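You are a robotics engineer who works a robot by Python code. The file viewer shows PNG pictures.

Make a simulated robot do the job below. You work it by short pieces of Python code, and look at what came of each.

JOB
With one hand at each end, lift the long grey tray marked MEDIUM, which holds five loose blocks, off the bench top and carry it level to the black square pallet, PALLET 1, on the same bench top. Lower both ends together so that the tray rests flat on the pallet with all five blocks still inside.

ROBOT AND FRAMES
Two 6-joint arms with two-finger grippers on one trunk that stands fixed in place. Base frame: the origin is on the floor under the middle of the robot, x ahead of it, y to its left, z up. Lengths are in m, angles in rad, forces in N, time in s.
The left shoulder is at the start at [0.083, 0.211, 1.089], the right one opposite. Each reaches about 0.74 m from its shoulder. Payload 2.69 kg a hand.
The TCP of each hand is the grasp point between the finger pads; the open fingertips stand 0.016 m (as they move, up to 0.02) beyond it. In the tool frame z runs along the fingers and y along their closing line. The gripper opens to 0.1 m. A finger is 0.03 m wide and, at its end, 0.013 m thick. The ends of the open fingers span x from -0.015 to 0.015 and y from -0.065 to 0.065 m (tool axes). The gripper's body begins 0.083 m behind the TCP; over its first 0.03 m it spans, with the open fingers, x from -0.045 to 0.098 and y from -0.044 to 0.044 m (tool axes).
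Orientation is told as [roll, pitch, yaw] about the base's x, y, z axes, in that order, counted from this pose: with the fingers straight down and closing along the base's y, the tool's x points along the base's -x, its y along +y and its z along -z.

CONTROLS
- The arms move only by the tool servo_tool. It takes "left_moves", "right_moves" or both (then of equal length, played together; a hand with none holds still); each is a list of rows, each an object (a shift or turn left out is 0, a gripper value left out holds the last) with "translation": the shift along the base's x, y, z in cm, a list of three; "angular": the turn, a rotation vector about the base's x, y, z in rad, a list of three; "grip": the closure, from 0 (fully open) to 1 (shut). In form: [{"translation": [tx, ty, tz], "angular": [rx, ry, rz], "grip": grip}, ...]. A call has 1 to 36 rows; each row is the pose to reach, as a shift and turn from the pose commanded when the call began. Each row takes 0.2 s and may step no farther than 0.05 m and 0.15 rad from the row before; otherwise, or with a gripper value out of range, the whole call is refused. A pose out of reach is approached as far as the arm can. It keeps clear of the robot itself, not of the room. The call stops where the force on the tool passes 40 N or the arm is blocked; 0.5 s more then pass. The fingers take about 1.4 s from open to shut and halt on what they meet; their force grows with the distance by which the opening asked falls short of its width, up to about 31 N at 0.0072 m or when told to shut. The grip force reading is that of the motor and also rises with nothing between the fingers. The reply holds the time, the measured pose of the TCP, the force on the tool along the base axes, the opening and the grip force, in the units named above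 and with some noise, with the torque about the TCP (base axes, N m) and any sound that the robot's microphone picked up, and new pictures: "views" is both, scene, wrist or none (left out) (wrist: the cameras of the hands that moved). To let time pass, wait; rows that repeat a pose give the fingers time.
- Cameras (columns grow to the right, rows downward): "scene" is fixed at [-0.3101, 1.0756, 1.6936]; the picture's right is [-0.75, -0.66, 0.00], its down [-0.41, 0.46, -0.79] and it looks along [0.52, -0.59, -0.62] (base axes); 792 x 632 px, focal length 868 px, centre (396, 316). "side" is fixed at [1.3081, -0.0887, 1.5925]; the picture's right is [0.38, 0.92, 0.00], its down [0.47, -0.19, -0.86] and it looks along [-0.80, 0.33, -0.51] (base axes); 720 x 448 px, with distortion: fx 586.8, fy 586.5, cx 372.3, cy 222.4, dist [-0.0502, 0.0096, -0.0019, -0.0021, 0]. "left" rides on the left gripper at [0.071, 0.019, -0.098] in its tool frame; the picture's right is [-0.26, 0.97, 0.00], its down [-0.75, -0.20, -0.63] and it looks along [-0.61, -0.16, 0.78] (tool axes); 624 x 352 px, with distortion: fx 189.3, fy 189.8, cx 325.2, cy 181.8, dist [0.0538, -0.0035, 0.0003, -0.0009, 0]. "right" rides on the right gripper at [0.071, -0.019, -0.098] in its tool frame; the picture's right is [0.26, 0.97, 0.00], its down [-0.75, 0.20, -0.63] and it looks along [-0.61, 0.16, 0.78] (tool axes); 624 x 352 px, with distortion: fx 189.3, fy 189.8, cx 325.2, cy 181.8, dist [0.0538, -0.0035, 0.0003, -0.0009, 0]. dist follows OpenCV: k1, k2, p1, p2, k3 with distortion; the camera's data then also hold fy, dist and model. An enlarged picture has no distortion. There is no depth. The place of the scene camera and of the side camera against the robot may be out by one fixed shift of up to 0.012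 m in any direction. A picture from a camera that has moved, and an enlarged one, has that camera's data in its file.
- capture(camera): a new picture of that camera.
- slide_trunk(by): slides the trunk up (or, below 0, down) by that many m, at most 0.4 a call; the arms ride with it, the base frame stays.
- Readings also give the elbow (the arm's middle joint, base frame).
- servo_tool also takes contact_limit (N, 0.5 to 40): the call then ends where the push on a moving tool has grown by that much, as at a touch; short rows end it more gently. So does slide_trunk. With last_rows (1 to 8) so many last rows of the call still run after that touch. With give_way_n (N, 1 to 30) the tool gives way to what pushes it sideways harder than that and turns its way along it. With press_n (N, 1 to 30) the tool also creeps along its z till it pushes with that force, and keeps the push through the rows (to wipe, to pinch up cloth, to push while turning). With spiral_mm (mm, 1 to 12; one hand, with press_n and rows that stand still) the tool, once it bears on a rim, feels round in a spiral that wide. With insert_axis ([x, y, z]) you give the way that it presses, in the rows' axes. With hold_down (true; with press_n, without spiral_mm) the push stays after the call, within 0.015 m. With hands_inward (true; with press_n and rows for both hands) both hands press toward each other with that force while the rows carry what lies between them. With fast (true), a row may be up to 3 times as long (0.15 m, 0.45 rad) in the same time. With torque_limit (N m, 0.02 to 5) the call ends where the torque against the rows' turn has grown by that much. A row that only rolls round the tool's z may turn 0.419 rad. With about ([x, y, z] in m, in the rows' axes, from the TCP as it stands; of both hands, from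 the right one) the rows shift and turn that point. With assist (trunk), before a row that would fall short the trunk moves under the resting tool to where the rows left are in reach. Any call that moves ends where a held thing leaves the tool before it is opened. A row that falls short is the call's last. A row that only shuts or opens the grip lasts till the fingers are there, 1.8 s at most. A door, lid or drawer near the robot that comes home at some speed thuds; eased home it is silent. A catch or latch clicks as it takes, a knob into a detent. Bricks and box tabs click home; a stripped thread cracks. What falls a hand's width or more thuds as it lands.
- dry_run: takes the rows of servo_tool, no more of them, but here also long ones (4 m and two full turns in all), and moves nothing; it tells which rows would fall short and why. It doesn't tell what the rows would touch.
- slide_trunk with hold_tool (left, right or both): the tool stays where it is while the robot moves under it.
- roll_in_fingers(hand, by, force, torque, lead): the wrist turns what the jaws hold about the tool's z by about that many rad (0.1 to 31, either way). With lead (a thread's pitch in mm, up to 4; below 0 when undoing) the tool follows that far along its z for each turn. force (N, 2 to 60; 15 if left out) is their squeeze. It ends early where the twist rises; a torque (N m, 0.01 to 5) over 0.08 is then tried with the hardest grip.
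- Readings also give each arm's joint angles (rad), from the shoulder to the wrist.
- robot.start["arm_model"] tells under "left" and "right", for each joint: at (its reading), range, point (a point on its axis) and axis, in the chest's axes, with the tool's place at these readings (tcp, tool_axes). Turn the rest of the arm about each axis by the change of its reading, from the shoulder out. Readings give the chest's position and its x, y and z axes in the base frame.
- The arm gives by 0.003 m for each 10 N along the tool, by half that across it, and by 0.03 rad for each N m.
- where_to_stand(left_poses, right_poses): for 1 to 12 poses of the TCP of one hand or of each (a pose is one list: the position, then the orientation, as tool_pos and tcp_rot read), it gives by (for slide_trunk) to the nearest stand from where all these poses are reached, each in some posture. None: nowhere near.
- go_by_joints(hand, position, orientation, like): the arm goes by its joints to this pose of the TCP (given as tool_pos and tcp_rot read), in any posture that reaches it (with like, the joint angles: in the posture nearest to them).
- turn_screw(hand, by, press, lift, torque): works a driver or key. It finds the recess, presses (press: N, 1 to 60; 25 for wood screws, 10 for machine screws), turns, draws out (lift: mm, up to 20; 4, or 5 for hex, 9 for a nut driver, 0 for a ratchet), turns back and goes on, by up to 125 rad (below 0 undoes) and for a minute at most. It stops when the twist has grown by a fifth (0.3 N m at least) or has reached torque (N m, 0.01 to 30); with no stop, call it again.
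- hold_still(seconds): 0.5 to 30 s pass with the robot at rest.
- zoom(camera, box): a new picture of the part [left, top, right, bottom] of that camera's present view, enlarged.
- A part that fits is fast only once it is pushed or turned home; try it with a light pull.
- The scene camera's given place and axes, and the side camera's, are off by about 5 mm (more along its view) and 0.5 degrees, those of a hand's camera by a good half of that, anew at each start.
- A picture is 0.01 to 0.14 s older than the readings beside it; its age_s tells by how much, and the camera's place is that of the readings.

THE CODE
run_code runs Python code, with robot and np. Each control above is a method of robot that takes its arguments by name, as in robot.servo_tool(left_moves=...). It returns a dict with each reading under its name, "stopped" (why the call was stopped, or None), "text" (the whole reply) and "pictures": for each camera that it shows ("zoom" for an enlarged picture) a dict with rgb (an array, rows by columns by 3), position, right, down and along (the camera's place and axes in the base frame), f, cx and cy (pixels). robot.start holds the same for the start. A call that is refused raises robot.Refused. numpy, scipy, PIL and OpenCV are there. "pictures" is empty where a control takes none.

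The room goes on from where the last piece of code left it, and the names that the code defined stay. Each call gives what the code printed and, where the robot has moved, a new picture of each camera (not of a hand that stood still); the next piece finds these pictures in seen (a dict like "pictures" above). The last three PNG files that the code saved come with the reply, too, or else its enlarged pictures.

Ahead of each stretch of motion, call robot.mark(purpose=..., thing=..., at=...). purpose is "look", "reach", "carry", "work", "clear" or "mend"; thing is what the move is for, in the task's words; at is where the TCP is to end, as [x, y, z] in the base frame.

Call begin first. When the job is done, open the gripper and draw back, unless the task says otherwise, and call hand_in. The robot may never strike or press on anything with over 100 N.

Request:
begin()

```text
The code runs in /workdir/runs/start0.
time: 0.0
left_tool_pos: [0.1453, 0.2203, 1.1058]
left_tcp_rot: [0.0, -0.001, -0.002]
left_ft_force: [-0.3, -0.7, -1.2]
left_moment: [0.0, 0.01, -0.02]
left_finger_gap: 0.1002
left_gripper_force: 0.0
left_joint angles: [0.784, 2.41, 0.0, 2.389, -0.443, 1.593, -2.416]
left_elbow: [-0.0034, 0.4104, 1.2824]
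right_tool_pos: [0.5358, 0.0034, 1.0891]
right_tcp_rot: [-0.001, -0.001, 0.0]
right_ft_force: [0.8, 0.1, 0.8]
right_moment: [-0.02, 0.03, 0.02]
right_finger_gap: 0.1004
right_gripper_force: 0.1
right_joint angles: [1.944, 0.122, 0.0, 0.155, -2.742, 2.011, -2.787]
right_elbow: [0.3405, -0.1179, 1.2164]
trunk travel left (down, up): [-0.642, 0.298]
chest position: [0.0008, -0.0007, 1.0834]
chest axes: [[1.0, 0.0004, -0.0001], [-0.0004, 1.0, -0.0001], [0.0001, 0.0001, 1.0]]
at 0 s; pictures: scene, right, left, side
```

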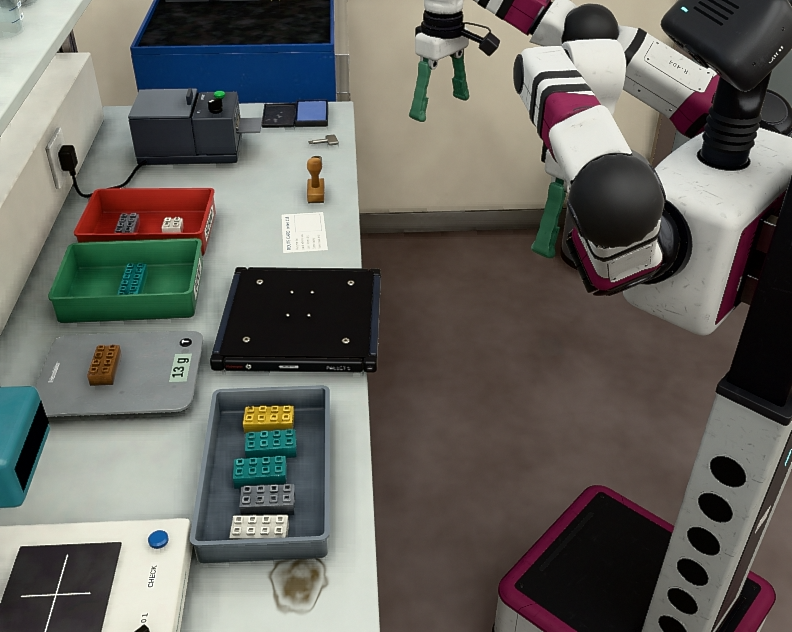

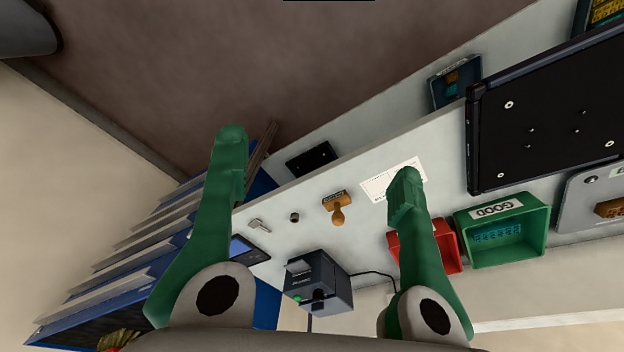

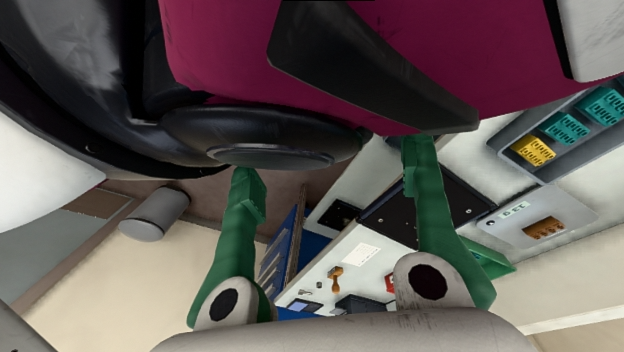

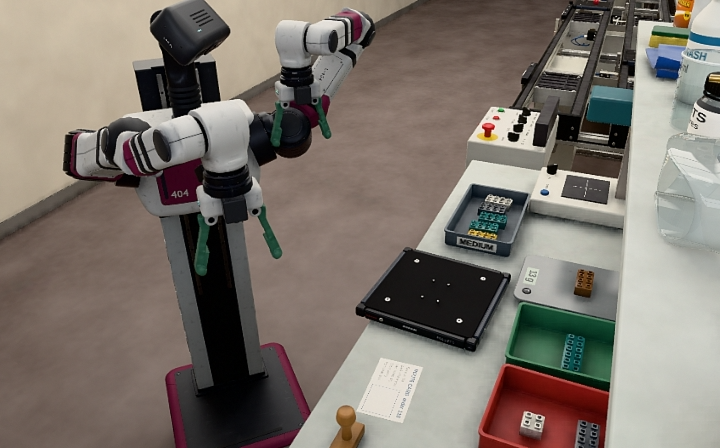

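```python
print(robot.start.keys())
for k,v in robot.start['pictures'].items():
    print(k,{a:b for a,b in v.items() if a!='rgb'})
print(robot.start['arm_model'])
from PIL import Image
Z={}
def zoom(name,cam,box):
    r=robot.zoom(camera=cam,box=box)
    p=r['pictures']['zoom']; Z[name]=p
    Image.fromarray(p['rgb']).save(name+'.png')
    print(name,p['rgb'].shape,{a:b for a,b in p.items() if a!='rgb'})
    return p
zoom('sc_tray','scene',[160,370,370,580])
zoom('sc_pal','scene',[195,225,405,415])
zoom('si_tray','side',[430,170,550,270])
```

```text
dict_keys(['stopped', 'text', 'time', 'left_tool_pos', 'left_tcp_rot', 'left_ft_force', 'left_moment', 'left_finger_gap', 'left_gripper_force', 'left_joint angles', 'left_elbow', 'right_tool_pos', 'right_tcp_rot', 'right_ft_force', 'right_moment', 'right_finger_gap', 'right_gripper_force', 'right_joint angles', 'right_elbow', 'trunk travel left (down, up)', 'chest position', 'chest axes', 'pictures', 'arm_model'])
scene {'position': array([-0.3101,  1.0756,  1.6936]), 'right': array([-0.7494, -0.6621,  0.    ]), 'down': array([-0.4087,  0.4627, -0.7867]), 'along': array([ 0.5208, -0.5896, -0.6173]), 'f': 868.2, 'cx': 396.0, 'cy': 316.0, 'age_s': 0.033}
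right {'position': array([ 0.4635, -0.0163,  1.1873]), 'right': array([-2.583e-01,  9.661e-01,  1.000e-04]), 'down': array([0.7497, 0.2003, 0.6307]), 'along': array([ 0.6093,  0.163 , -0.776 ]), 'f': 189.3, 'cx': 325.2, 'cy': 181.8, 'fy': 189.8, 'dist': array([ 0.0538, -0.0035,  0.0003, -0.0009,  0.    ]), 'model': 'radial', 'age_s': 0.046}
left {'position': array([0.0732, 0.2395, 1.2027]), 'right': array([ 2.564e-01,  9.666e-01, -5.000e-04]), 'down': array([ 0.7504, -0.1987,  0.6303]), 'along': array([ 0.6092, -0.162 , -0.7763]), 'f': 189.3, 'cx': 325.2, 'cy': 181.8, 'fy': 189.8, 'dist': array([ 0.0538, -0.0035,  0.0003, -0.0009,  0.    ]), 'model': 'radial', 'age_s': 0.039}
side {'position': array([ 1.3081, -0.0887,  1.5925]), 'right': array([0.3822, 0.9241, 0.    ]), 'down': array([ 0.4667, -0.193 , -0.8631]), 'along': array([-0.7976,  0.3298, -0.5051]), 'f': 586.8, 'cx': 372.3, 'cy': 222.4, 'fy': 586.5, 'dist': array([-0.0502,  0.0096, -0.0019, -0.0021,  0.    ]), 'model': 'radial', 'age_s': 0.046}
{'left': {'at': [0.78435, 2.4096, 0.0, 2.38883, -0.44296, 1.59383, -2.41641], 'range': [[-1.15192, 2.96706], [-0.40143, 2.56563], [0.0, 0.0], [0.03491, 2.51327], [-2.86234, 2.86234], [-2.00713, 2.00713], [-3.00197, 3.00197]], 'point': [[0.0699, 0.1479, 0.0001], [0.0833, 0.2105, 0.0054], [0.052, 0.272, 0.0572], [-0.0015, 0.4097, 0.1967], [0.0623, 0.369, 0.2233], [0.1443, 0.2203, 0.227], [0.1443, 0.2203, 0.172]], 'axis': [[0.0, -0.9553, -0.2956], [0.7077, -0.2089, 0.6749], [0.0, 0.0, 0.0], [0.6064, 0.6697, -0.4286], [-0.7484, 0.6629, -0.023], [0.6631, 0.7486, -0.0002], [0.0001, 0.0002, 1.0]], 'slides': [False, False, False, False, False, False, False], 'tcp': [0.1443, 0.2203, 0.022], 'tool_axes': [[-1.0, -0.0003, 0.0001], [-0.0003, 1.0, -0.0002], [-0.0001, -0.0002, -1.0]]},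 'right': {'at': [1.94482, 0.1227, 0.0, 0.15499, -2.74156, 2.00992, -2.78764], 'range': [[-1.15192, 2.96706], [-0.40143, 2.56563], [0.0, 0.0], [0.03491, 2.51327], [-2.86234, 2.86234], [-2.00713, 2.00713], [-3.00197, 3.00197]], 'point': [[0.0699, -0.1482, 0.0], [0.0875, -0.2047, 0.0248], [0.1666, -0.181, 0.05], [0.341, -0.1181, 0.1332], [0.4188, -0.1008, 0.1423], [0.5349, 0.0028, 0.2104], [0.5349, 0.0028, 0.1554]], 'axis': [[0.0, -0.9554, 0.2954], [0.3655, -0.275, -0.8893], [0.0, 0.0, 0.0], [0.1641, -0.9214, 0.3523], [0.8489, 0.3139, 0.4254], [-0.3469, 0.9379, 0.0001], [0.0002, 0.0002, -1.0]], 'slides': [False, False, False, False, False, False, False], 'tcp': [0.5349, 0.0028, 0.0054], 'tool_axes': [[-1.0, -0.0003, -0.0002], [-0.0003, 1.0, 0.0002], [0.0002, 0.0002, -1.0]]}}
sc_tray (632, 792, 3) {'position': array([-0.3101,  1.0756,  1.6936]), 'right': array([-0.7494, -0.6621,  0.    ]), 'down': array([-0.4087,  0.4627, -0.7867]), 'along': array([ 0.5208, -0.5896, -0.6173]), 'f': 2612.9, 'cx': 790.2, 'cy': -162.5, 'age_s': 0.033}
sc_pal (632, 792, 3) {'position': array([-0.3101,  1.0756,  1.6936]), 'right': array([-0.7494, -0.6621,  0.    ]), 'down': array([-0.4087,  0.4627, -0.7867]), 'along': array([ 0.5208, -0.5896, -0.6173]), 'f': 2887.9, 'cx': 715.3, 'cy': 302.7, 'age_s': 0.033}
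si_tray (450, 720, 3) {'position': array([ 1.3081, -0.0887,  1.5925]), 'right': array([0.3822, 0.9241, 0.    ]), 'down': array([ 0.4667, -0.193 , -0.8631]), 'along': array([-0.7976,  0.3298, -0.5051]), 'f': 2623.9, 'cx': -169.3, 'cy': 235.2, 'age_s': 0.046}
at 0 s; pictures: sc_tray.png, sc_pal.png, si_tray.png
```

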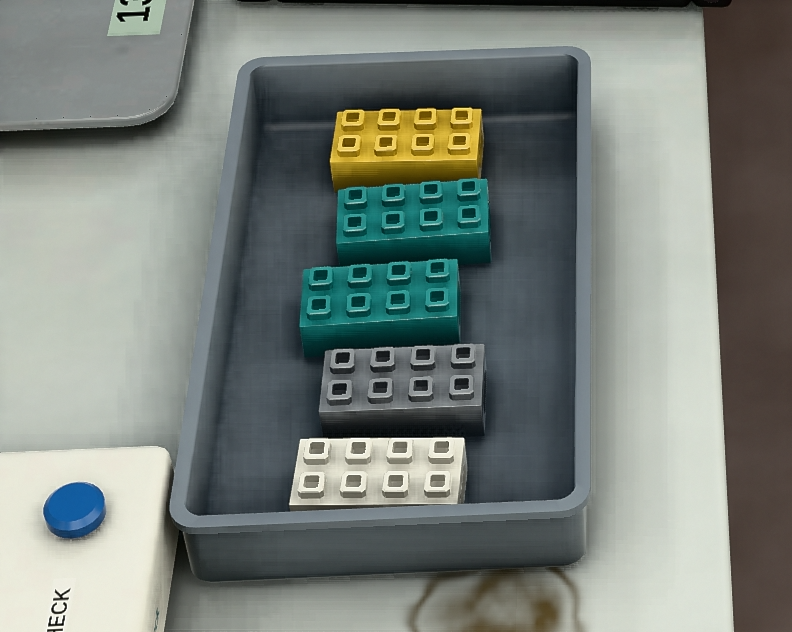

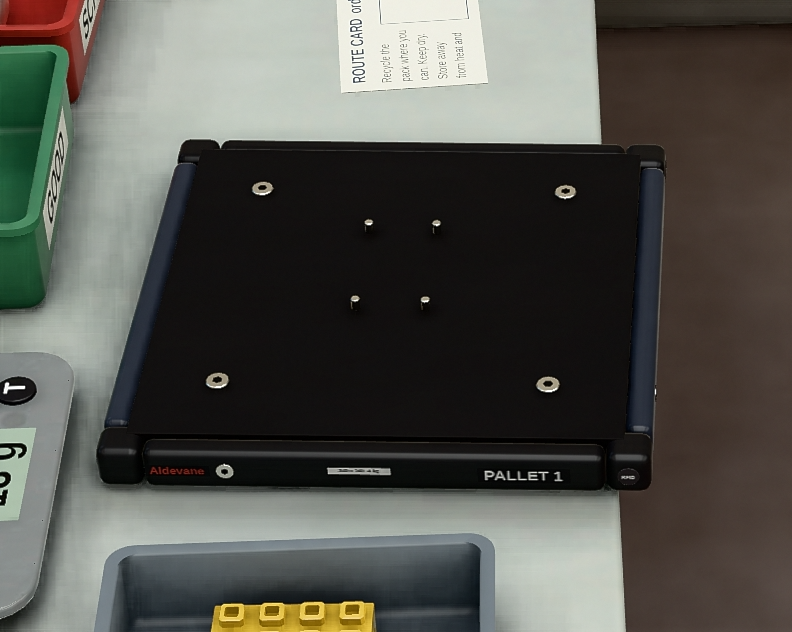

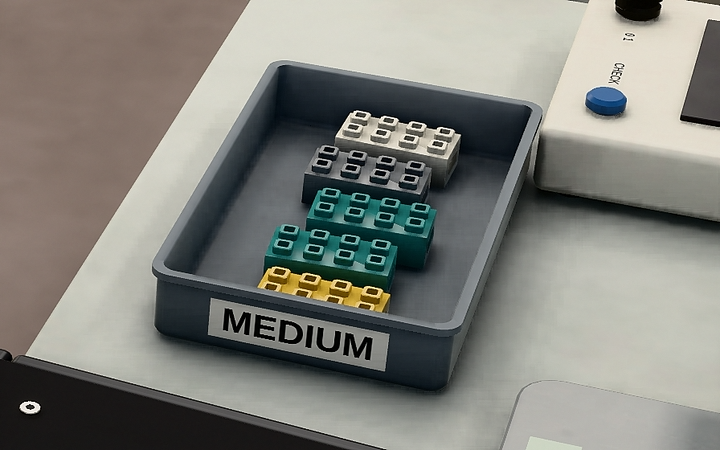

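```python
zoom('si_pal','side',[345,240,525,360])
zoom('si_pins','side',[395,255,485,325])
zoom('sc_pins','scene',[250,270,360,350])
```

```text
si_pal (450, 720, 3) {'position': array([ 1.3081, -0.0887,  1.5925]), 'right': array([0.3822, 0.9241, 0.    ]), 'down': array([ 0.4667, -0.193 , -0.8631]), 'along': array([-0.7976,  0.3298, -0.5051]), 'f': 2176.7, 'cx': 124.8, 'cy': -65.3, 'age_s': 0.046}
si_pins (450, 720, 3) {'position': array([ 1.3081, -0.0887,  1.5925]), 'right': array([0.3822, 0.9241, 0.    ]), 'down': array([ 0.4667, -0.193 , -0.8631]), 'along': array([-0.7976,  0.3298, -0.5051]), 'f': 3742.0, 'cx': -74.0, 'cy': -208.2, 'age_s': 0.046}
sc_pins (632, 792, 3) {'position': array([-0.3101,  1.0756,  1.6936]), 'right': array([-0.7494, -0.6621,  0.    ]), 'down': array([-0.4087,  0.4627, -0.7867]), 'along': array([ 0.5208, -0.5896, -0.6173]), 'f': 6251.1, 'cx': 1051.2, 'cy': 359.2, 'age_s': 0.033}
at 0 s; pictures: si_pal.png, si_pins.png, sc_pins.png
```

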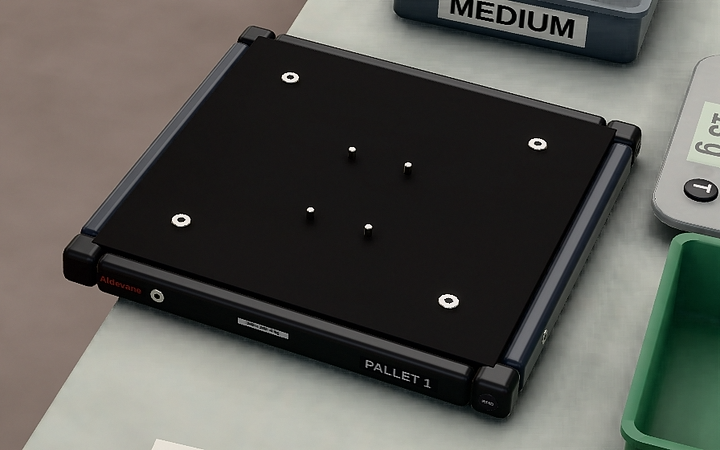

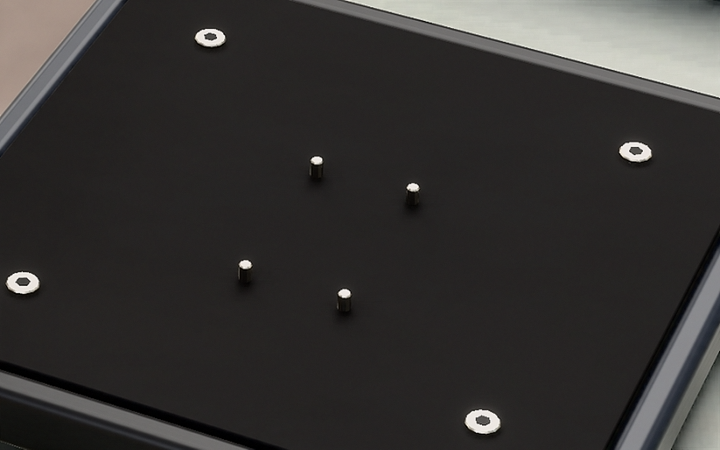

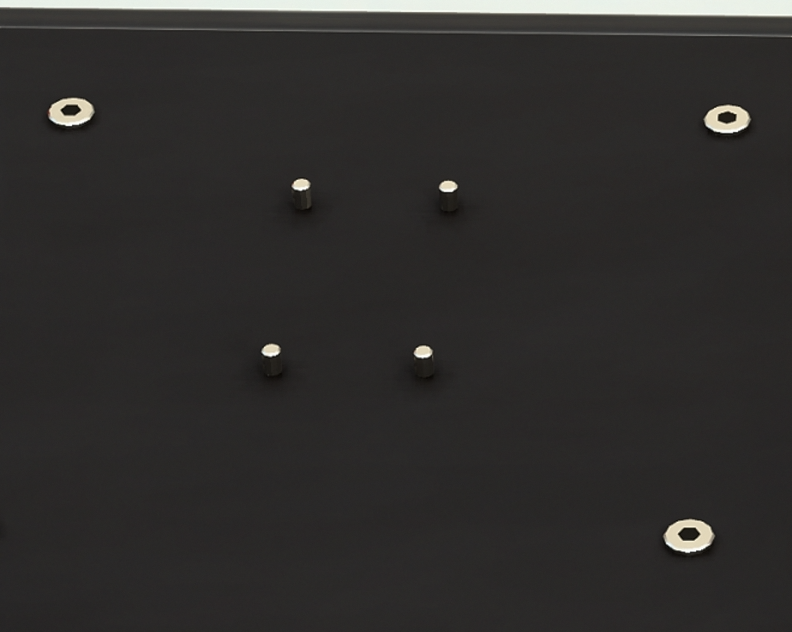

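```python
import cv2
np.set_printoptions(precision=4,suppress=True)
def ray(p,uv):
    u,v=uv
    if 'dist' in p:
        K=np.array([[p['f'],0,p['cx']],[0,p.get('fy',p['f']),p['cy']],[0,0,1]])
        x,y=cv2.undistortPoints(np.array([[[u,v]]],float),K,np.array(p['dist']))[0,0]
    else:
        x=(u-p['cx'])/p['f']; y=(v-p['cy'])/p['f']
    d=np.array(p['along'])+x*np.array(p['right'])+y*np.array(p['down'])
    return np.array(p['position'],float),d/np.linalg.norm(d)
def tri(*obs):
    A=np.zeros((3,3));b=np.zeros(3);rs=[ray(p,uv) for p,uv in obs]
    for o,d in rs:
        M=np.eye(3)-np.outer(d,d);A+=M;b+=M@o
    X=np.linalg.solve(A,b)
    return X,[round(float(np.linalg.norm(np.cross(X-o,d))),4) for o,d in rs]
def onz(p,uv,z):
    o,d=ray(p,uv); return o+d*(z-o[2])/d[2]
def proj(p,X):
    X=np.atleast_2d(X)-p['position']
    c=np.stack([X@p['right'],X@p['down'],X@p['along']],1)
    if 'dist' in p:
        K=np.array([[p['f'],0,p['cx']],[0,p.get('fy',p['f']),p['cy']],[0,0,1]])
        return cv2.projectPoints(c,np.zeros(3),np.zeros(3),K,np.array(p['dist']))[0][:,0]
    return np.stack([p['cx']+p['f']*c[:,0]/c[:,2],p['cy']+p['f']*c[:,1]/c[:,2]],1)
scr=[]
for a,b in [((262,188),(448,301)),((565,191),(181,220)),((217,380),(537,144)),((547,384),(290,77))]:
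    X,e=tri((Z['sc_pal'],a),(Z['si_pal'],b));scr.append(X);print('screw',X,e)
pins=[]
for a,b in [((301,184),(344,293)),((448,186),(245,264)),((271,349),(413,187)),((423,351),(316,160))]:
    X,e=tri((Z['sc_pins'],a),(Z['si_pins'],b));pins.append(X);print('pin',X,e)
scr=np.array(scr);pins=np.array(pins)
print(scr.mean(0),pins.mean(0))
for P in (scr,pins):
    print([np.linalg.norm(P[i]-P[j]).round(4) for i,j in [(0,1),(2,3),(0,2),(1,3)]])
tc=[]
for a,b in [((243,62),(457,331)),((586,50),(155,271)),((176,524),(540,106)),((583,507),(274,62))]:
    X,e=tri((Z['sc_tray'],a),(Z['si_tray'],b));tc.append(X);print('tray',X,e)
tc=np.array(tc)
print([np.linalg.norm(tc[i]-tc[j]).round(4) for i,j in [(0,1),(2,3),(0,2),(1,3)]],tc.mean(0))
zoom('sc_t1','scene',[195,370,345,480]);zoom('sc_t2','scene',[180,470,340,580]);zoom('si_t','side',[438,178,538,262])
```

```text
screw [0.5902 0.3823 0.8876] [0.0, 0.0]
screw [0.4804 0.2868 0.8872] [0.0014, 0.0014]
screw [0.4949 0.4925 0.8896] [0.0, 0.0]
screw [0.3849 0.3974 0.8892] [0.0015, 0.0015]
pin [0.5273 0.371  0.8923] [0.0004, 0.0004]
pin [0.5031 0.3501 0.8921] [0.0007, 0.0007]
pin [0.4889 0.4156 0.8931] [0.0003, 0.0003]
pin [0.4647 0.3945 0.893 ] [0.0008, 0.0008]
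[0.4876 0.3898 0.8884] [0.496  0.3828 0.8926]
[np.float64(0.1456), np.float64(0.1454), np.float64(0.1457), np.float64(0.1461)]
[np.float64(0.0319), np.float64(0.0321), np.float64(0.0588), np.float64(0.0588)]
tray [0.4279 0.6042 0.9076] [0.0007, 0.0007]
tray [0.3208 0.4974 0.9064] [0.0003, 0.0003]
tray [0.2505 0.7792 0.9106] [0.0006, 0.0006]
tray [0.1445 0.6731 0.9091] [0.0018, 0.0018]
[np.float64(0.1513), np.float64(0.15), np.float64(0.2491), np.float64(0.2489)] [0.2859 0.6385 0.9084]
sc_t1 (632, 792, 3) {'position': array([-0.3101,  1.0756,  1.6936]), 'right': array([-0.7494, -0.6621,  0.    ]), 'down': array([-0.4087,  0.4627, -0.7867]), 'along': array([ 0.5208, -0.5896, -0.6173]), 'f': 4584.1, 'cx': 1061.3, 'cy': -259.5, 'age_s': 0.033}
sc_t2 (632, 792, 3) {'position': array([-0.3101,  1.0756,  1.6936]), 'right': array([-0.7494, -0.6621,  0.    ]), 'down': array([-0.4087,  0.4627, -0.7867]), 'along': array([ 0.5208, -0.5896, -0.6173]), 'f': 4297.6, 'cx': 1069.2, 'cy': -718.5, 'age_s': 0.033}
si_t (450, 720, 3) {'position': array([ 1.3081, -0.0887,  1.5925]), 'right': array([0.3822, 0.9241, 0.    ]), 'down': array([ 0.4667, -0.193 , -0.8631]), 'along': array([-0.7976,  0.3298, -0.5051]), 'f': 3122.1, 'cx': -258.8, 'cy': 237.2, 'age_s': 0.046}
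at 0 s; pictures: sc_t1.png, sc_t2.png, si_t.png
```

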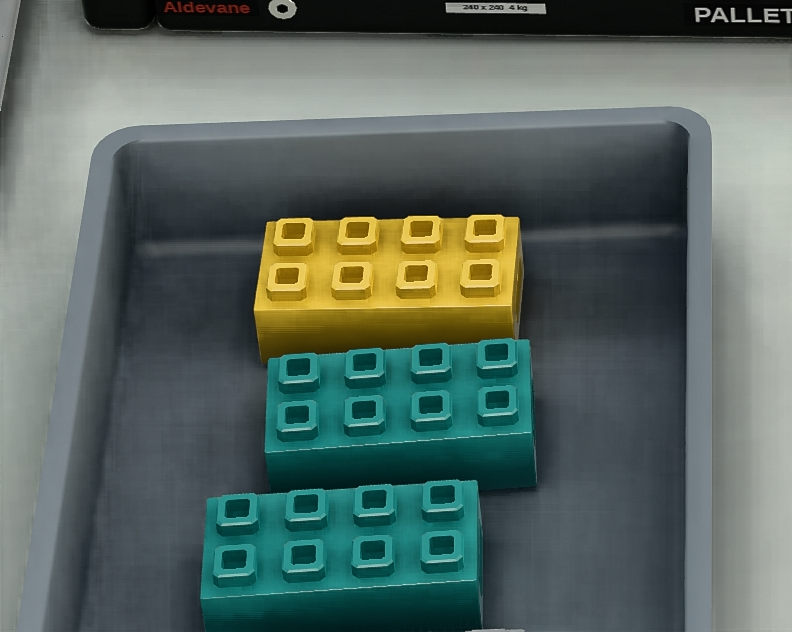

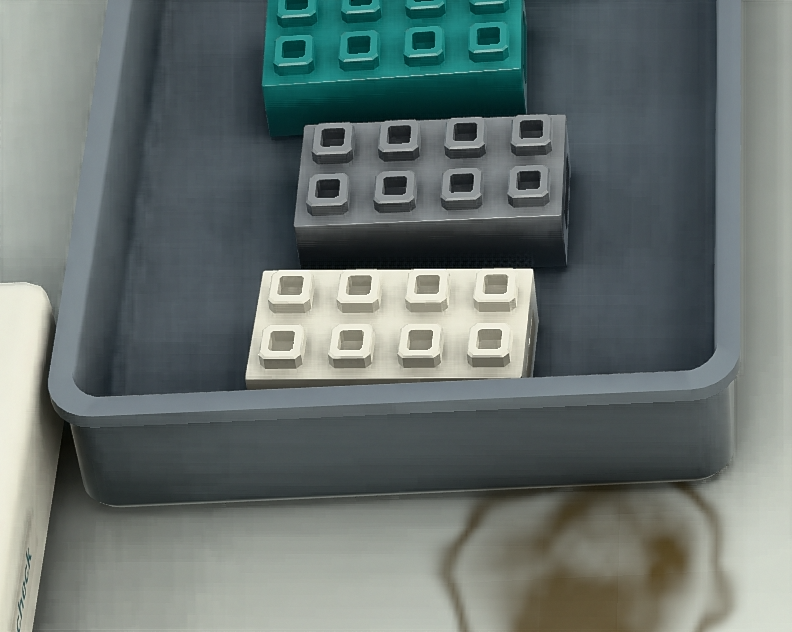

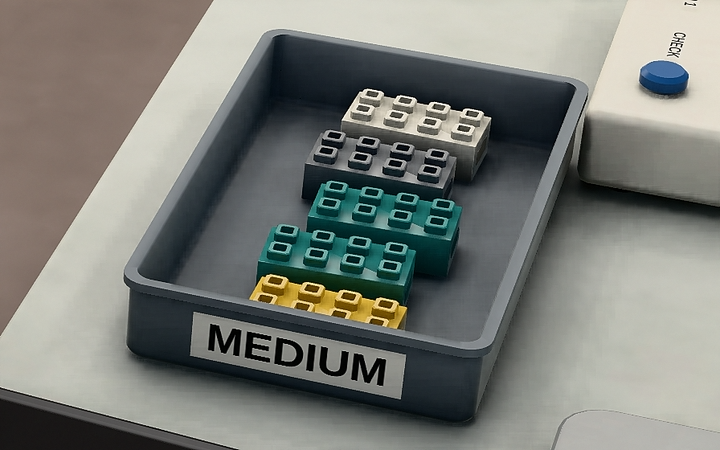

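```python
from scipy.spatial.transform import Rotation as Rot
from scipy.optimize import least_squares, minimize
AM=robot.start['arm_model']
def rotm(a,t):
    K=np.array([[0,-a[2],a[1]],[a[2],0,-a[0]],[-a[1],a[0],0]])
    return np.eye(3)+np.sin(t)*K+(1-np.cos(t))*K@K
for h in AM:
    for k in ('at','range','point','axis','tcp','tool_axes'): AM[h][k]=np.array(AM[h][k],float)
def fk(h,q,cz=1.0834,pts=False):
    m=AM[h];R=np.eye(3);t=np.zeros(3);P=[]
    for i in range(7):
        P.append(R@m['point'][i]+t)
        if i==2: continue
        a=m['axis'][i]/np.linalg.norm(m['axis'][i]);Ri=rotm(a,q[i]-m['at'][i]);p=m['point'][i]
        t=t+R@(p-Ri@p);R=R@Ri
    c=np.array([0.0008,-0.0007,cz])
    X=R@m['tcp']+t+c;Rt=R@m['tool_axes'].T
    return (X,Rt,np.array(P)+c) if pts else (X,Rt)
R0=np.diag([-1.,1,-1])
def rpy2R(r): return Rot.from_euler('xyz',r).as_matrix()@R0
def R2rpy(R): return Rot.from_matrix(R@R0.T).as_euler('xyz')
idx=[0,1,3,4,5,6]
def full(x): q=np.zeros(7);q[idx]=x[:6];return q
rng=np.random.default_rng(0)
def nearest(h,T):
    lo=np.r_[AM[h]['range'][idx,0],0.45];hi=np.r_[AM[h]['range'][idx,1],1.38];best=None
    for k in range(12):
        s=least_squares(lambda x:fk(h,full(x),x[6])[0]-T,rng.uniform(lo,hi),bounds=(lo,hi))
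        if best is None or s.cost<best.cost:best=s
    return best
for T in [tc[[0,1]].mean(0),tc[1],scr.mean(0)]:
    s=nearest('right',T);X,R,P=fk('right',full(s.x),s.x[6],True)
    print(T,'short',np.linalg.norm(s.fun).round(4),s.x,X,R[:,2]);print(P)
r=robot.where_to_stand(right_poses=[[0.374,0.551,0.9,0,0,0.78]]);print(r['text'])
r=robot.where_to_stand(left_poses=[[0.1975,0.726,0.9,0,0,0.78]]);print(r['text'])
S=robot.start['pictures']
for uv in [(352,103),(361,260),(368,380),(379,630)]: print(onz(S['scene'],uv,0.865))
```

```text
[0.3743 0.5508 0.907 ] short 0.1259 [ 2.4592 -0.4014  0.1508  1.9306 -0.4547 -0.3729  0.6561] [0.3495 0.4273 0.907 ] [0.0261 0.9776 0.209 ]
[[ 0.0707 -0.1489  0.6561]
 [ 0.0826 -0.2031  0.6884]
 [ 0.1242 -0.1348  0.7208]
 [ 0.1998  0.0297  0.8131]
 [ 0.25    0.089   0.8331]
 [ 0.3441  0.2269  0.8642]
 [ 0.3456  0.2807  0.8757]]
[0.3208 0.4974 0.9064] short 0.0638 [ 2.5487 -0.4014  0.149   1.9209 -0.4748 -0.1212  0.6369] [0.3104 0.4345 0.9064] [-0.0274  0.9811  0.1918]
[[ 0.0707 -0.1489  0.6369]
 [ 0.0812 -0.2028  0.6701]
 [ 0.118  -0.1334  0.7059]
 [ 0.1811  0.0329  0.8041]
 [ 0.228   0.0934  0.8281]
 [ 0.316   0.2333  0.8671]
 [ 0.3145  0.2873  0.8777]]
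[0.4876 0.3898 0.8884] short 0.0019 [ 2.12   -0.4014  0.1619  2.035  -0.3108 -0.9465  0.7297] [0.4869 0.388  0.8884] [0.2967 0.9189 0.2601]
[[ 0.0707 -0.1489  0.7297]
 [ 0.0868 -0.2045  0.7573]
 [ 0.1431 -0.1411  0.7738]
 [ 0.2599  0.0136  0.8346]
 [ 0.3191  0.0677  0.8373]
 [ 0.426   0.1996  0.8351]
 [ 0.4424  0.2501  0.8494]]
by: None
by: None
[ 0.9769 -0.232   0.865 ]
[0.5343 0.2087 0.865 ]
[0.3216 0.4202 0.865 ]
[0.0461 0.6995 0.865 ]
at 0 s; pictures: scene, side
```

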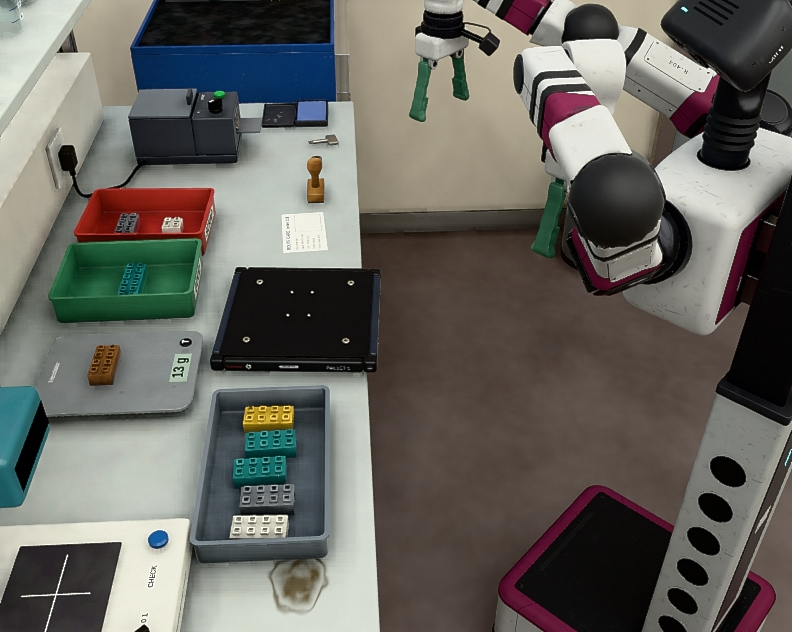

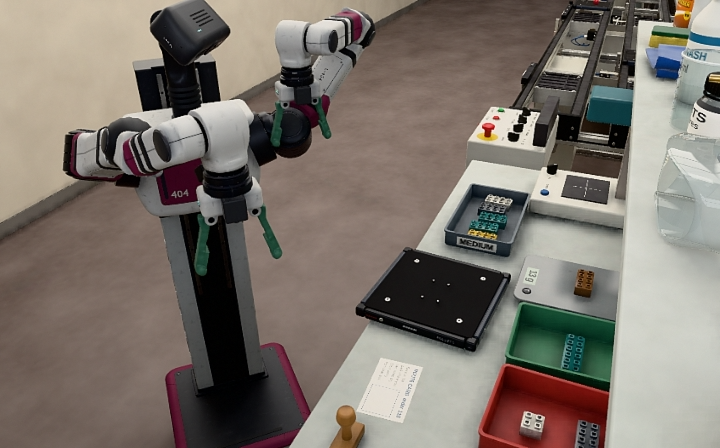

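```python
SC=robot.zoom(camera='scene',box=[0,230,505,632])['pictures']['zoom']
SI=robot.zoom(camera='side',box=[320,140,690,370])['pictures']['zoom']
def ortho(p,z,x0=0.0,x1=0.8,y0=0.15,y1=0.95,res=0.001,grid=True):
    xs=np.arange(x0,x1,res);ys=np.arange(y1,y0,-res)
    X,Y=np.meshgrid(xs,ys);P=np.stack([X.ravel(),Y.ravel(),np.full(X.size,z)],1)
    uv=proj(p,P).reshape(X.shape+(2,)).astype(np.float32)
    im=cv2.remap(p['rgb'],uv[...,0],uv[...,1],cv2.INTER_LINEAR).copy()
    if grid:
        for x in np.arange(np.ceil(x0*10)/10,x1,0.1):
            c=int(round((x-x0)/res));cv2.line(im,(c,0),(c,im.shape[0]),(255,255,0),1);cv2.putText(im,'%.1f'%x,(c+2,12),0,0.4,(255,0,0))
        for y in np.arange(np.ceil(y0*10)/10,y1,0.1):
            c=int(round((y1-y)/res));cv2.line(im,(0,c),(im.shape[1],c),(255,255,0),1);cv2.putText(im,'%.1f'%y,(2,c-2),0,0.4,(255,0,0))
    return im
# bench height from the paper's corners
for a,b in [((283,253),(423,368)),((328,250),(381,358)),((324,212),(357,411)),((281,214),(403,423))]:
    print('paper',tri((S['scene'],a),(S['side'],b)))
Image.fromarray(ortho(SC,0.867)).save('o1.png');Image.fromarray(ortho(SI,0.867)).save('o2.png')
def toolR(head,tilt,camup=True):
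    d=np.array([np.cos(head),np.sin(head),0]);z=d*np.sin(tilt)+np.array([0,0,-1])*np.cos(tilt)
    x=d*np.cos(tilt)+np.array([0,0,1])*np.sin(tilt)
    if not camup:x=-x
    return np.stack([x,np.cross(z,x),z],1)
import time
D=np.radians
for head in (55,135):
  for wx in (0.2,0.25,0.3,0.35,0.4,0.45):
    out=[]
    for wy in (0.14,0.17,0.19,0.21,0.23):
        R=toolR(D(head),D(50));T=np.array([wx,wy,0])+0.205*R[:,2];T[2]=0.895
        t=time.time();r=robot.where_to_stand(right_poses=[list(T)+list(R2rpy(R))]);out.append(r['by'])
    print(head,wx,out,round(time.time()-t,2))
```

```text
paper (array([0.6515, 0.2784, 0.8622]), [0.0002, 0.0002])
paper (array([0.6005, 0.2209, 0.8621]), [0.0002, 0.0002])
paper (array([0.6957, 0.1374, 0.8613]), [0.0008, 0.0008])
paper (array([0.7476, 0.1951, 0.8627]), [0.0001, 0.0001])
55 0.2 [None, None, None, None, None] 0.12
55 0.25 [None, None, None, None, None] 0.12
55 0.3 [None, None, None, None, None] 0.11
55 0.35 [None, None, None, None, None] 0.11
55 0.4 [None, None, None, None, None] 0.11
55 0.45 [None, None, None, None, None] 0.1
135 0.2 [None, None, None, None, None] 0.17
135 0.25 [None, None, None, None, None] 0.12
135 0.3 [None, None, None, None, None] 0.11
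135 0.35 [None, None, None, None, None] 0.1
135 0.4 [None, None, None, None, None] 0.1
135 0.45 [None, None, None, None, None] 0.1
at 0 s; pictures: scene, side, o1.png, o2.png
```

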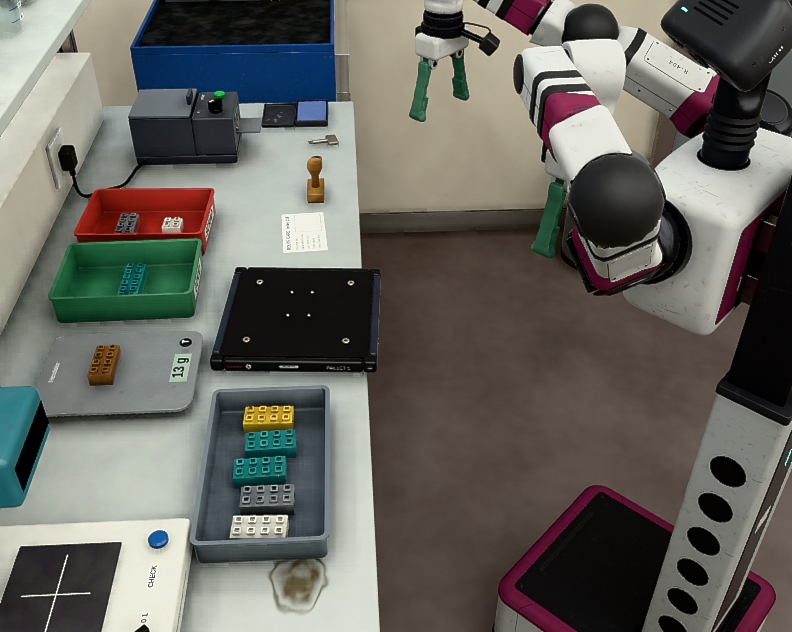

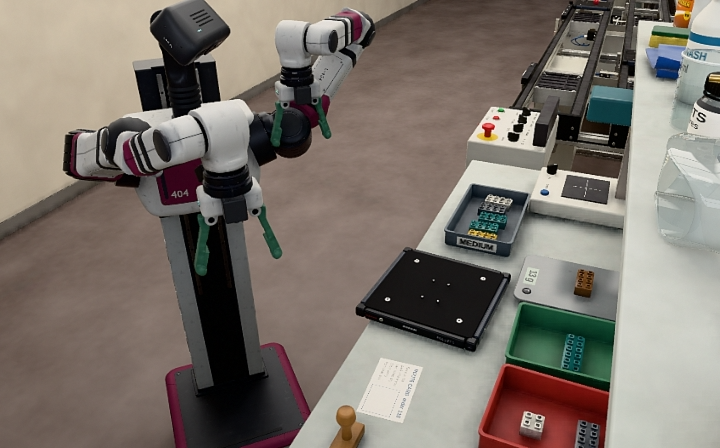

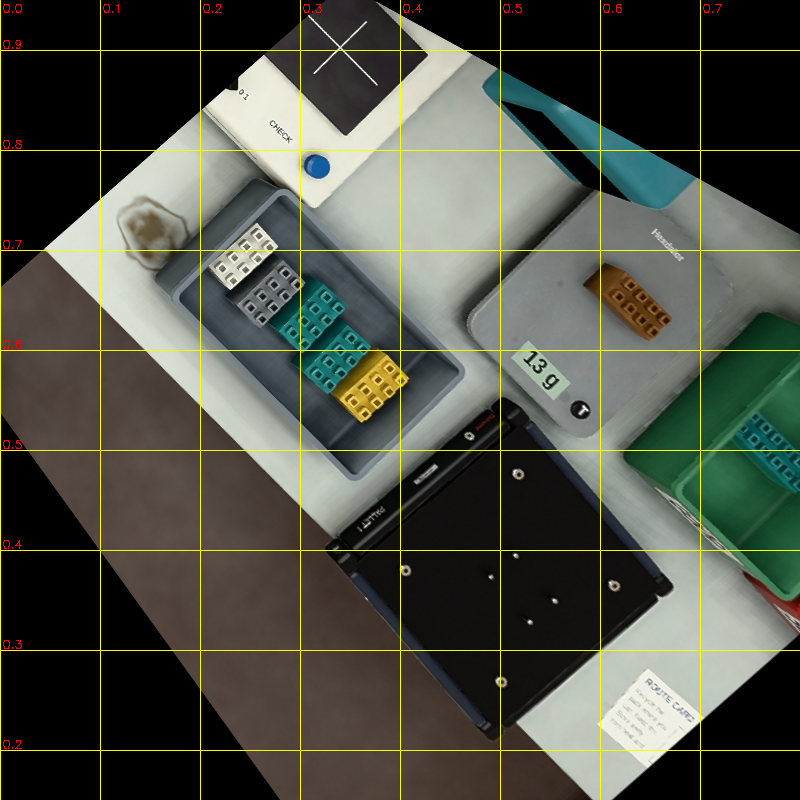

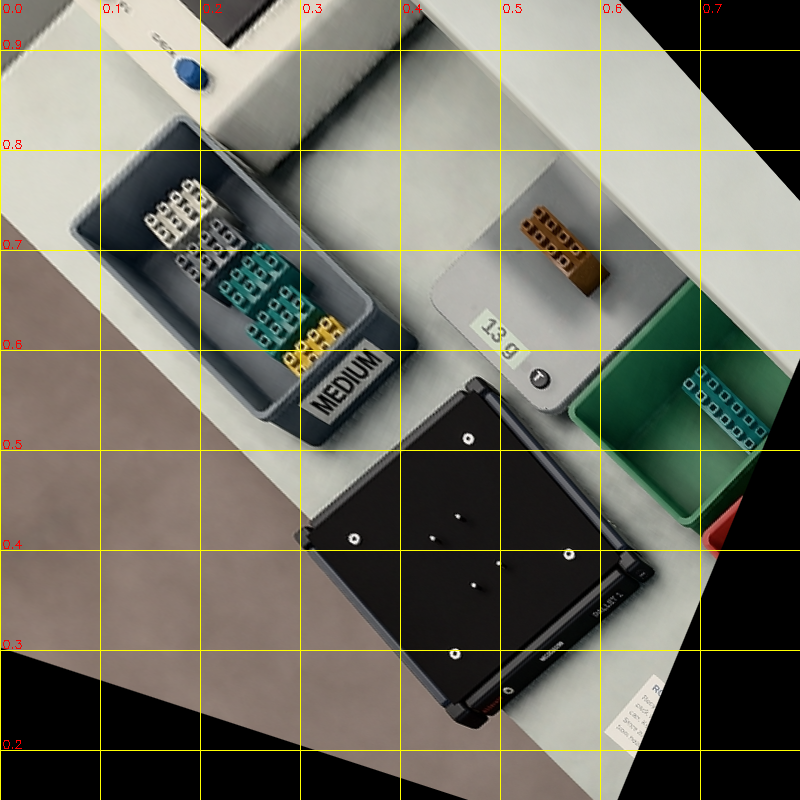

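```python
r=robot.where_to_stand(right_poses=[[0.5358,0.0034,1.0891,0,0,0]]);print(r)
r=robot.where_to_stand(right_poses=[[0.4,-0.1,0.9,0,0,0]]);print(r['text'])
def row(p0,Ra,p1,Rb,g=None):
    d={'translation':[float(v) for v in (np.array(p1)-p0)*100],'angular':[float(v) for v in Rot.from_matrix(Rb@Ra.T).as_rotvec()]}
    if g is not None:d['grip']=float(g)
    return d
pR=np.array(robot.start['right_tool_pos']);RR=rpy2R(robot.start['right_tcp_rot'])
for camup in (True,False):
  for wy in (0.0,0.05,0.1,0.14,0.17):
    R=toolR(D(55),D(50),camup);T=np.array([0.38,wy,1.0834+0.15])+0.205*R[:,2]
    r=robot.dry_run(right_moves=[row(pR,RR,T,R)]);print(camup,wy,r['text'])
    print('   ',robot.where_to_stand(right_poses=[list(T)+list(R2rpy(R))])['text'])
print(r)
```

```text
{'stopped': None, 'text': 'by: None', 'by': None, 'pictures': {}}
by: None
True 0.0 right hand would fall short: row 1 (row 1: joint 5 at its end (1 is at the shoulder); short by 0.121 m and 1.937 rad; another posture of the arm reaches the last pose; with assist the robot looks for a place from which the rows are in reach)
    by: 0.0
True 0.05 right hand would fall short: row 1 (row 1: joint 5 at its end (1 is at the shoulder); short by 0.141 m and 1.71 rad; another posture of the arm reaches the last pose; with assist the robot looks for a place from which the rows are in reach)
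    by: 0.0
True 0.1 right hand would fall short: row 1 (row 1: the arm would meet the robot's body; short by 0.015 m and 0.14 rad; no clear posture reaches the last pose from here; it does with the tool turned by [0.105, 0.14, 0.192] rad about the base axes; with assist the robot looks for a place from which the rows are in reach)
    by: None
True 0.14 right hand would fall short: row 1 (row 1: joint 5 at its end (1 is at the shoulder); short by 0.263 m and 2.182 rad; no clear posture reaches the last pose from here; with assist the robot looks for a place from which the rows are in reach)
    by: None
True 0.17 right hand would fall short: row 1 (row 1: joint 5 at its end (1 is at the shoulder); short by 0.291 m and 2.182 rad; no clear posture reaches the last pose from here; with assist the robot looks for a place from which the rows are in reach)
    by: None
False 0.0 right hand would fall short: row 1 (row 1: joint 5 at its end (1 is at the shoulder); short by 0.141 m and 1.274 rad; the last pose is in reach with the trunk moved by 0.05 m; with assist the robot looks for a place from which the rows are in reach)
    by: -0.2
False 0.05 right hand would fall short: row 1 (row 1: joint 5 at its end (1 is at the shoulder); short by 0.185 m and 1.257 rad; no clear posture reaches the last pose from here; it does with the tool turned by [0.227, 0.0, 0.14] rad about the base axes; with assist the robot looks for a place from which the rows are in reach)
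    by: None
False 0.1 right hand would fall short: row 1 (row 1: joint 5 at its end (1 is at the shoulder); short by 0.231 m and 1.257 rad; no clear posture reaches the last pose from here; it does with the tool turned by [0.105, 0.14, 0.192] rad about the base axes; with assist the robot looks for a place from which the rows are in reach)
    by: None
False 0.14 right hand would fall short: row 1 (row 1: joint 5 at its end (1 is at the shoulder); short by 0.268 m and 1.257 rad; no clear posture reaches the last pose from here; with assist the robot looks for a place from which the rows are in reach)
    by: None
False 0.17 right hand would fall short: row 1 (row 1: joint 5 at its end (1 is at the shoulder); short by 0.291 m and 1.239 rad; no clear posture reaches the last pose from here; with assist the robot looks for a place from which the rows are in reach)
    by: None
{'stopped': None, 'text': 'right hand would fall short: row 1 (row 1: joint 5 at its end (1 is at the shoulder); short by 0.291 m and 1.239 rad; no clear posture reaches the last pose from here; with assist the robot looks for a place from which the rows are in reach)', 'right hand would fall short': 'row 1 (row 1: joint 5 at its end (1 is at the shoulder); short by 0.291 m and 1.239 rad; no clear posture reaches the last pose from here; with assist the robot looks for a place from which the rows are in reach)', 'pictures': {}}
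at 0 s; pictures: scene, side
```

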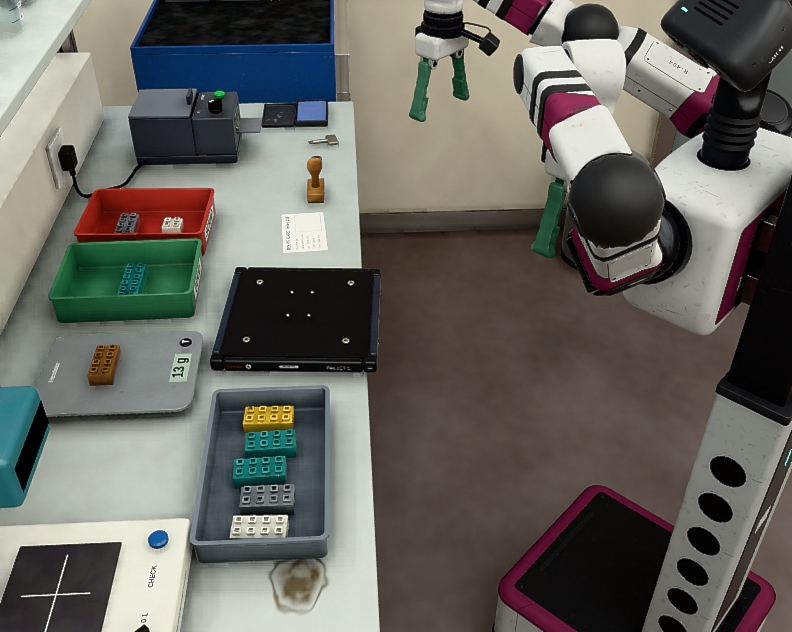

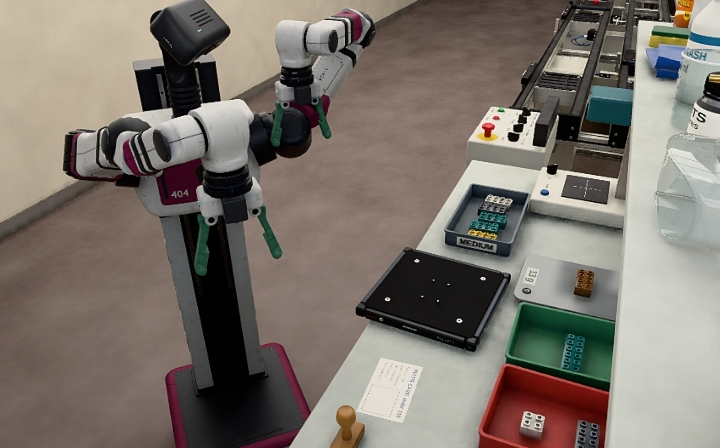

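```python
import re
qR0=AM['right']['at'].copy();qL0=AM['left']['at'].copy()
def dry_q(h,qs,q0,cz=1.0834):
    p0,Ra=fk(h,q0,cz)
    rows=[row(p0,Ra,*fk(h,q,cz)) for q in qs]
    return robot.dry_run(**{h+'_moves':rows})['text']
for q1 in (1.0,1.3,1.6,1.9,2.2,2.5,2.8):
  for q4 in (0.3,):
    qa=qR0.copy();qa[0]=q1;qa[3]=q4;qa[5]=1.2;qa[1]=0.2;qa[4]=-2.4;qa[6]=-2.0
    qs=[qR0+(qa-qR0)*t for t in np.linspace(0,1,7)[1:]]
    q2s=np.arange(0.18,-0.41,-0.02)
    for q2 in q2s:
        q=qa.copy();q[1]=q2;qs.append(q)
    t=dry_q('right',qs,qR0)
    m=re.search(r'rows? (\d+)',t)
    k=int(m.group(1)) if m else 37
    print(q1,q4,'last ok q2',qs[k-2][1].round(2),'wrist',fk('right',qs[k-2],0,True)[2][5],t[:230])
```

```text
1.0 0.3 last ok q2 -0.26 wrist [ 0.4892  0.0433 -0.2068] right hand would fall short: row 30, 31, 32, 33, 34, 35, 36 (row 30: the arm would meet the robot's body; short by 0.011 m and 0.017 rad; no clear posture reaches the last pose from here; with assist the robot looks for a place fr
1.3 0.3 last ok q2 -0.28 wrist [ 0.5061  0.09   -0.0834] right hand would fall short: row 31, 32, 33, 34, 35, 36 (row 31: the arm would meet the robot's body; short by 0.011 m and 0.017 rad; no clear posture reaches the last pose from here; with assist the robot looks for a place from w
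1.6 0.3 last ok q2 -0.22 wrist [0.5075 0.1046 0.0477] right hand would fall short: row 28, 29, 30, 31, 32, 33, 34, 35, 36 (row 28: the arm would meet the robot's body; short by 0.013 m and 0.017 rad; no clear posture reaches the last pose from here; with assist the robot looks for a 
1.9 0.3 last ok q2 -0.08 wrist [0.4867 0.0858 0.1953] right hand would fall short: row 21, 22, 23, 24, 25, 26, 27, 28, 29, 30, 31, 32, 33, 34, 35, 36 (row 21: the arm would meet the robot's body; short by 0.008 m and 0.017 rad; no clear posture reaches the last pose from here; with a
2.2 0.3 last ok q2 0.12 wrist [0.4217 0.0338 0.3503] right hand would fall short: row 11, 12, 13, 14, 15, 16, 17, 18, 19, 20, 21, 22, 23, 24, 25, 26, 27, 28, 29, 30, 31, 32, 33, 34, 35, 36 (row 11: the arm would meet the robot's body; short by 0.003 m and 0.0 rad; no clear posture r
2.5 0.3 last ok q2 0.18 wrist [0.2954 0.0325 0.4471] right hand would fall short: row 8, 9, 10, 11, 12, 13, 14, 15, 16, 17, 18, 19, 20, 21, 22, 23, 24, 25, 26, 27, 28, 29, 30, 31, 32, 33, 34, 35, 36 (row 8: the arm would meet the robot's body; short by 0.01 m and 0.017 rad; no clear
2.8 0.3 last ok q2 0.15 wrist [0.4383 0.0264 0.3441] right hand would fall short: row 3, 4, 5, 9, 10, 11, 12, 13, 14, 15, 16, 17, 18, 19, 20, 21, 22, 23, 24, 25, 26, 27, 28, 29, 30, 31, 32, 33, 34, 35, 36 (row 3: the arm would meet the robot's body; short by 0.013 m and 0.035 rad; n
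at 0 s; pictures: scene, side
```

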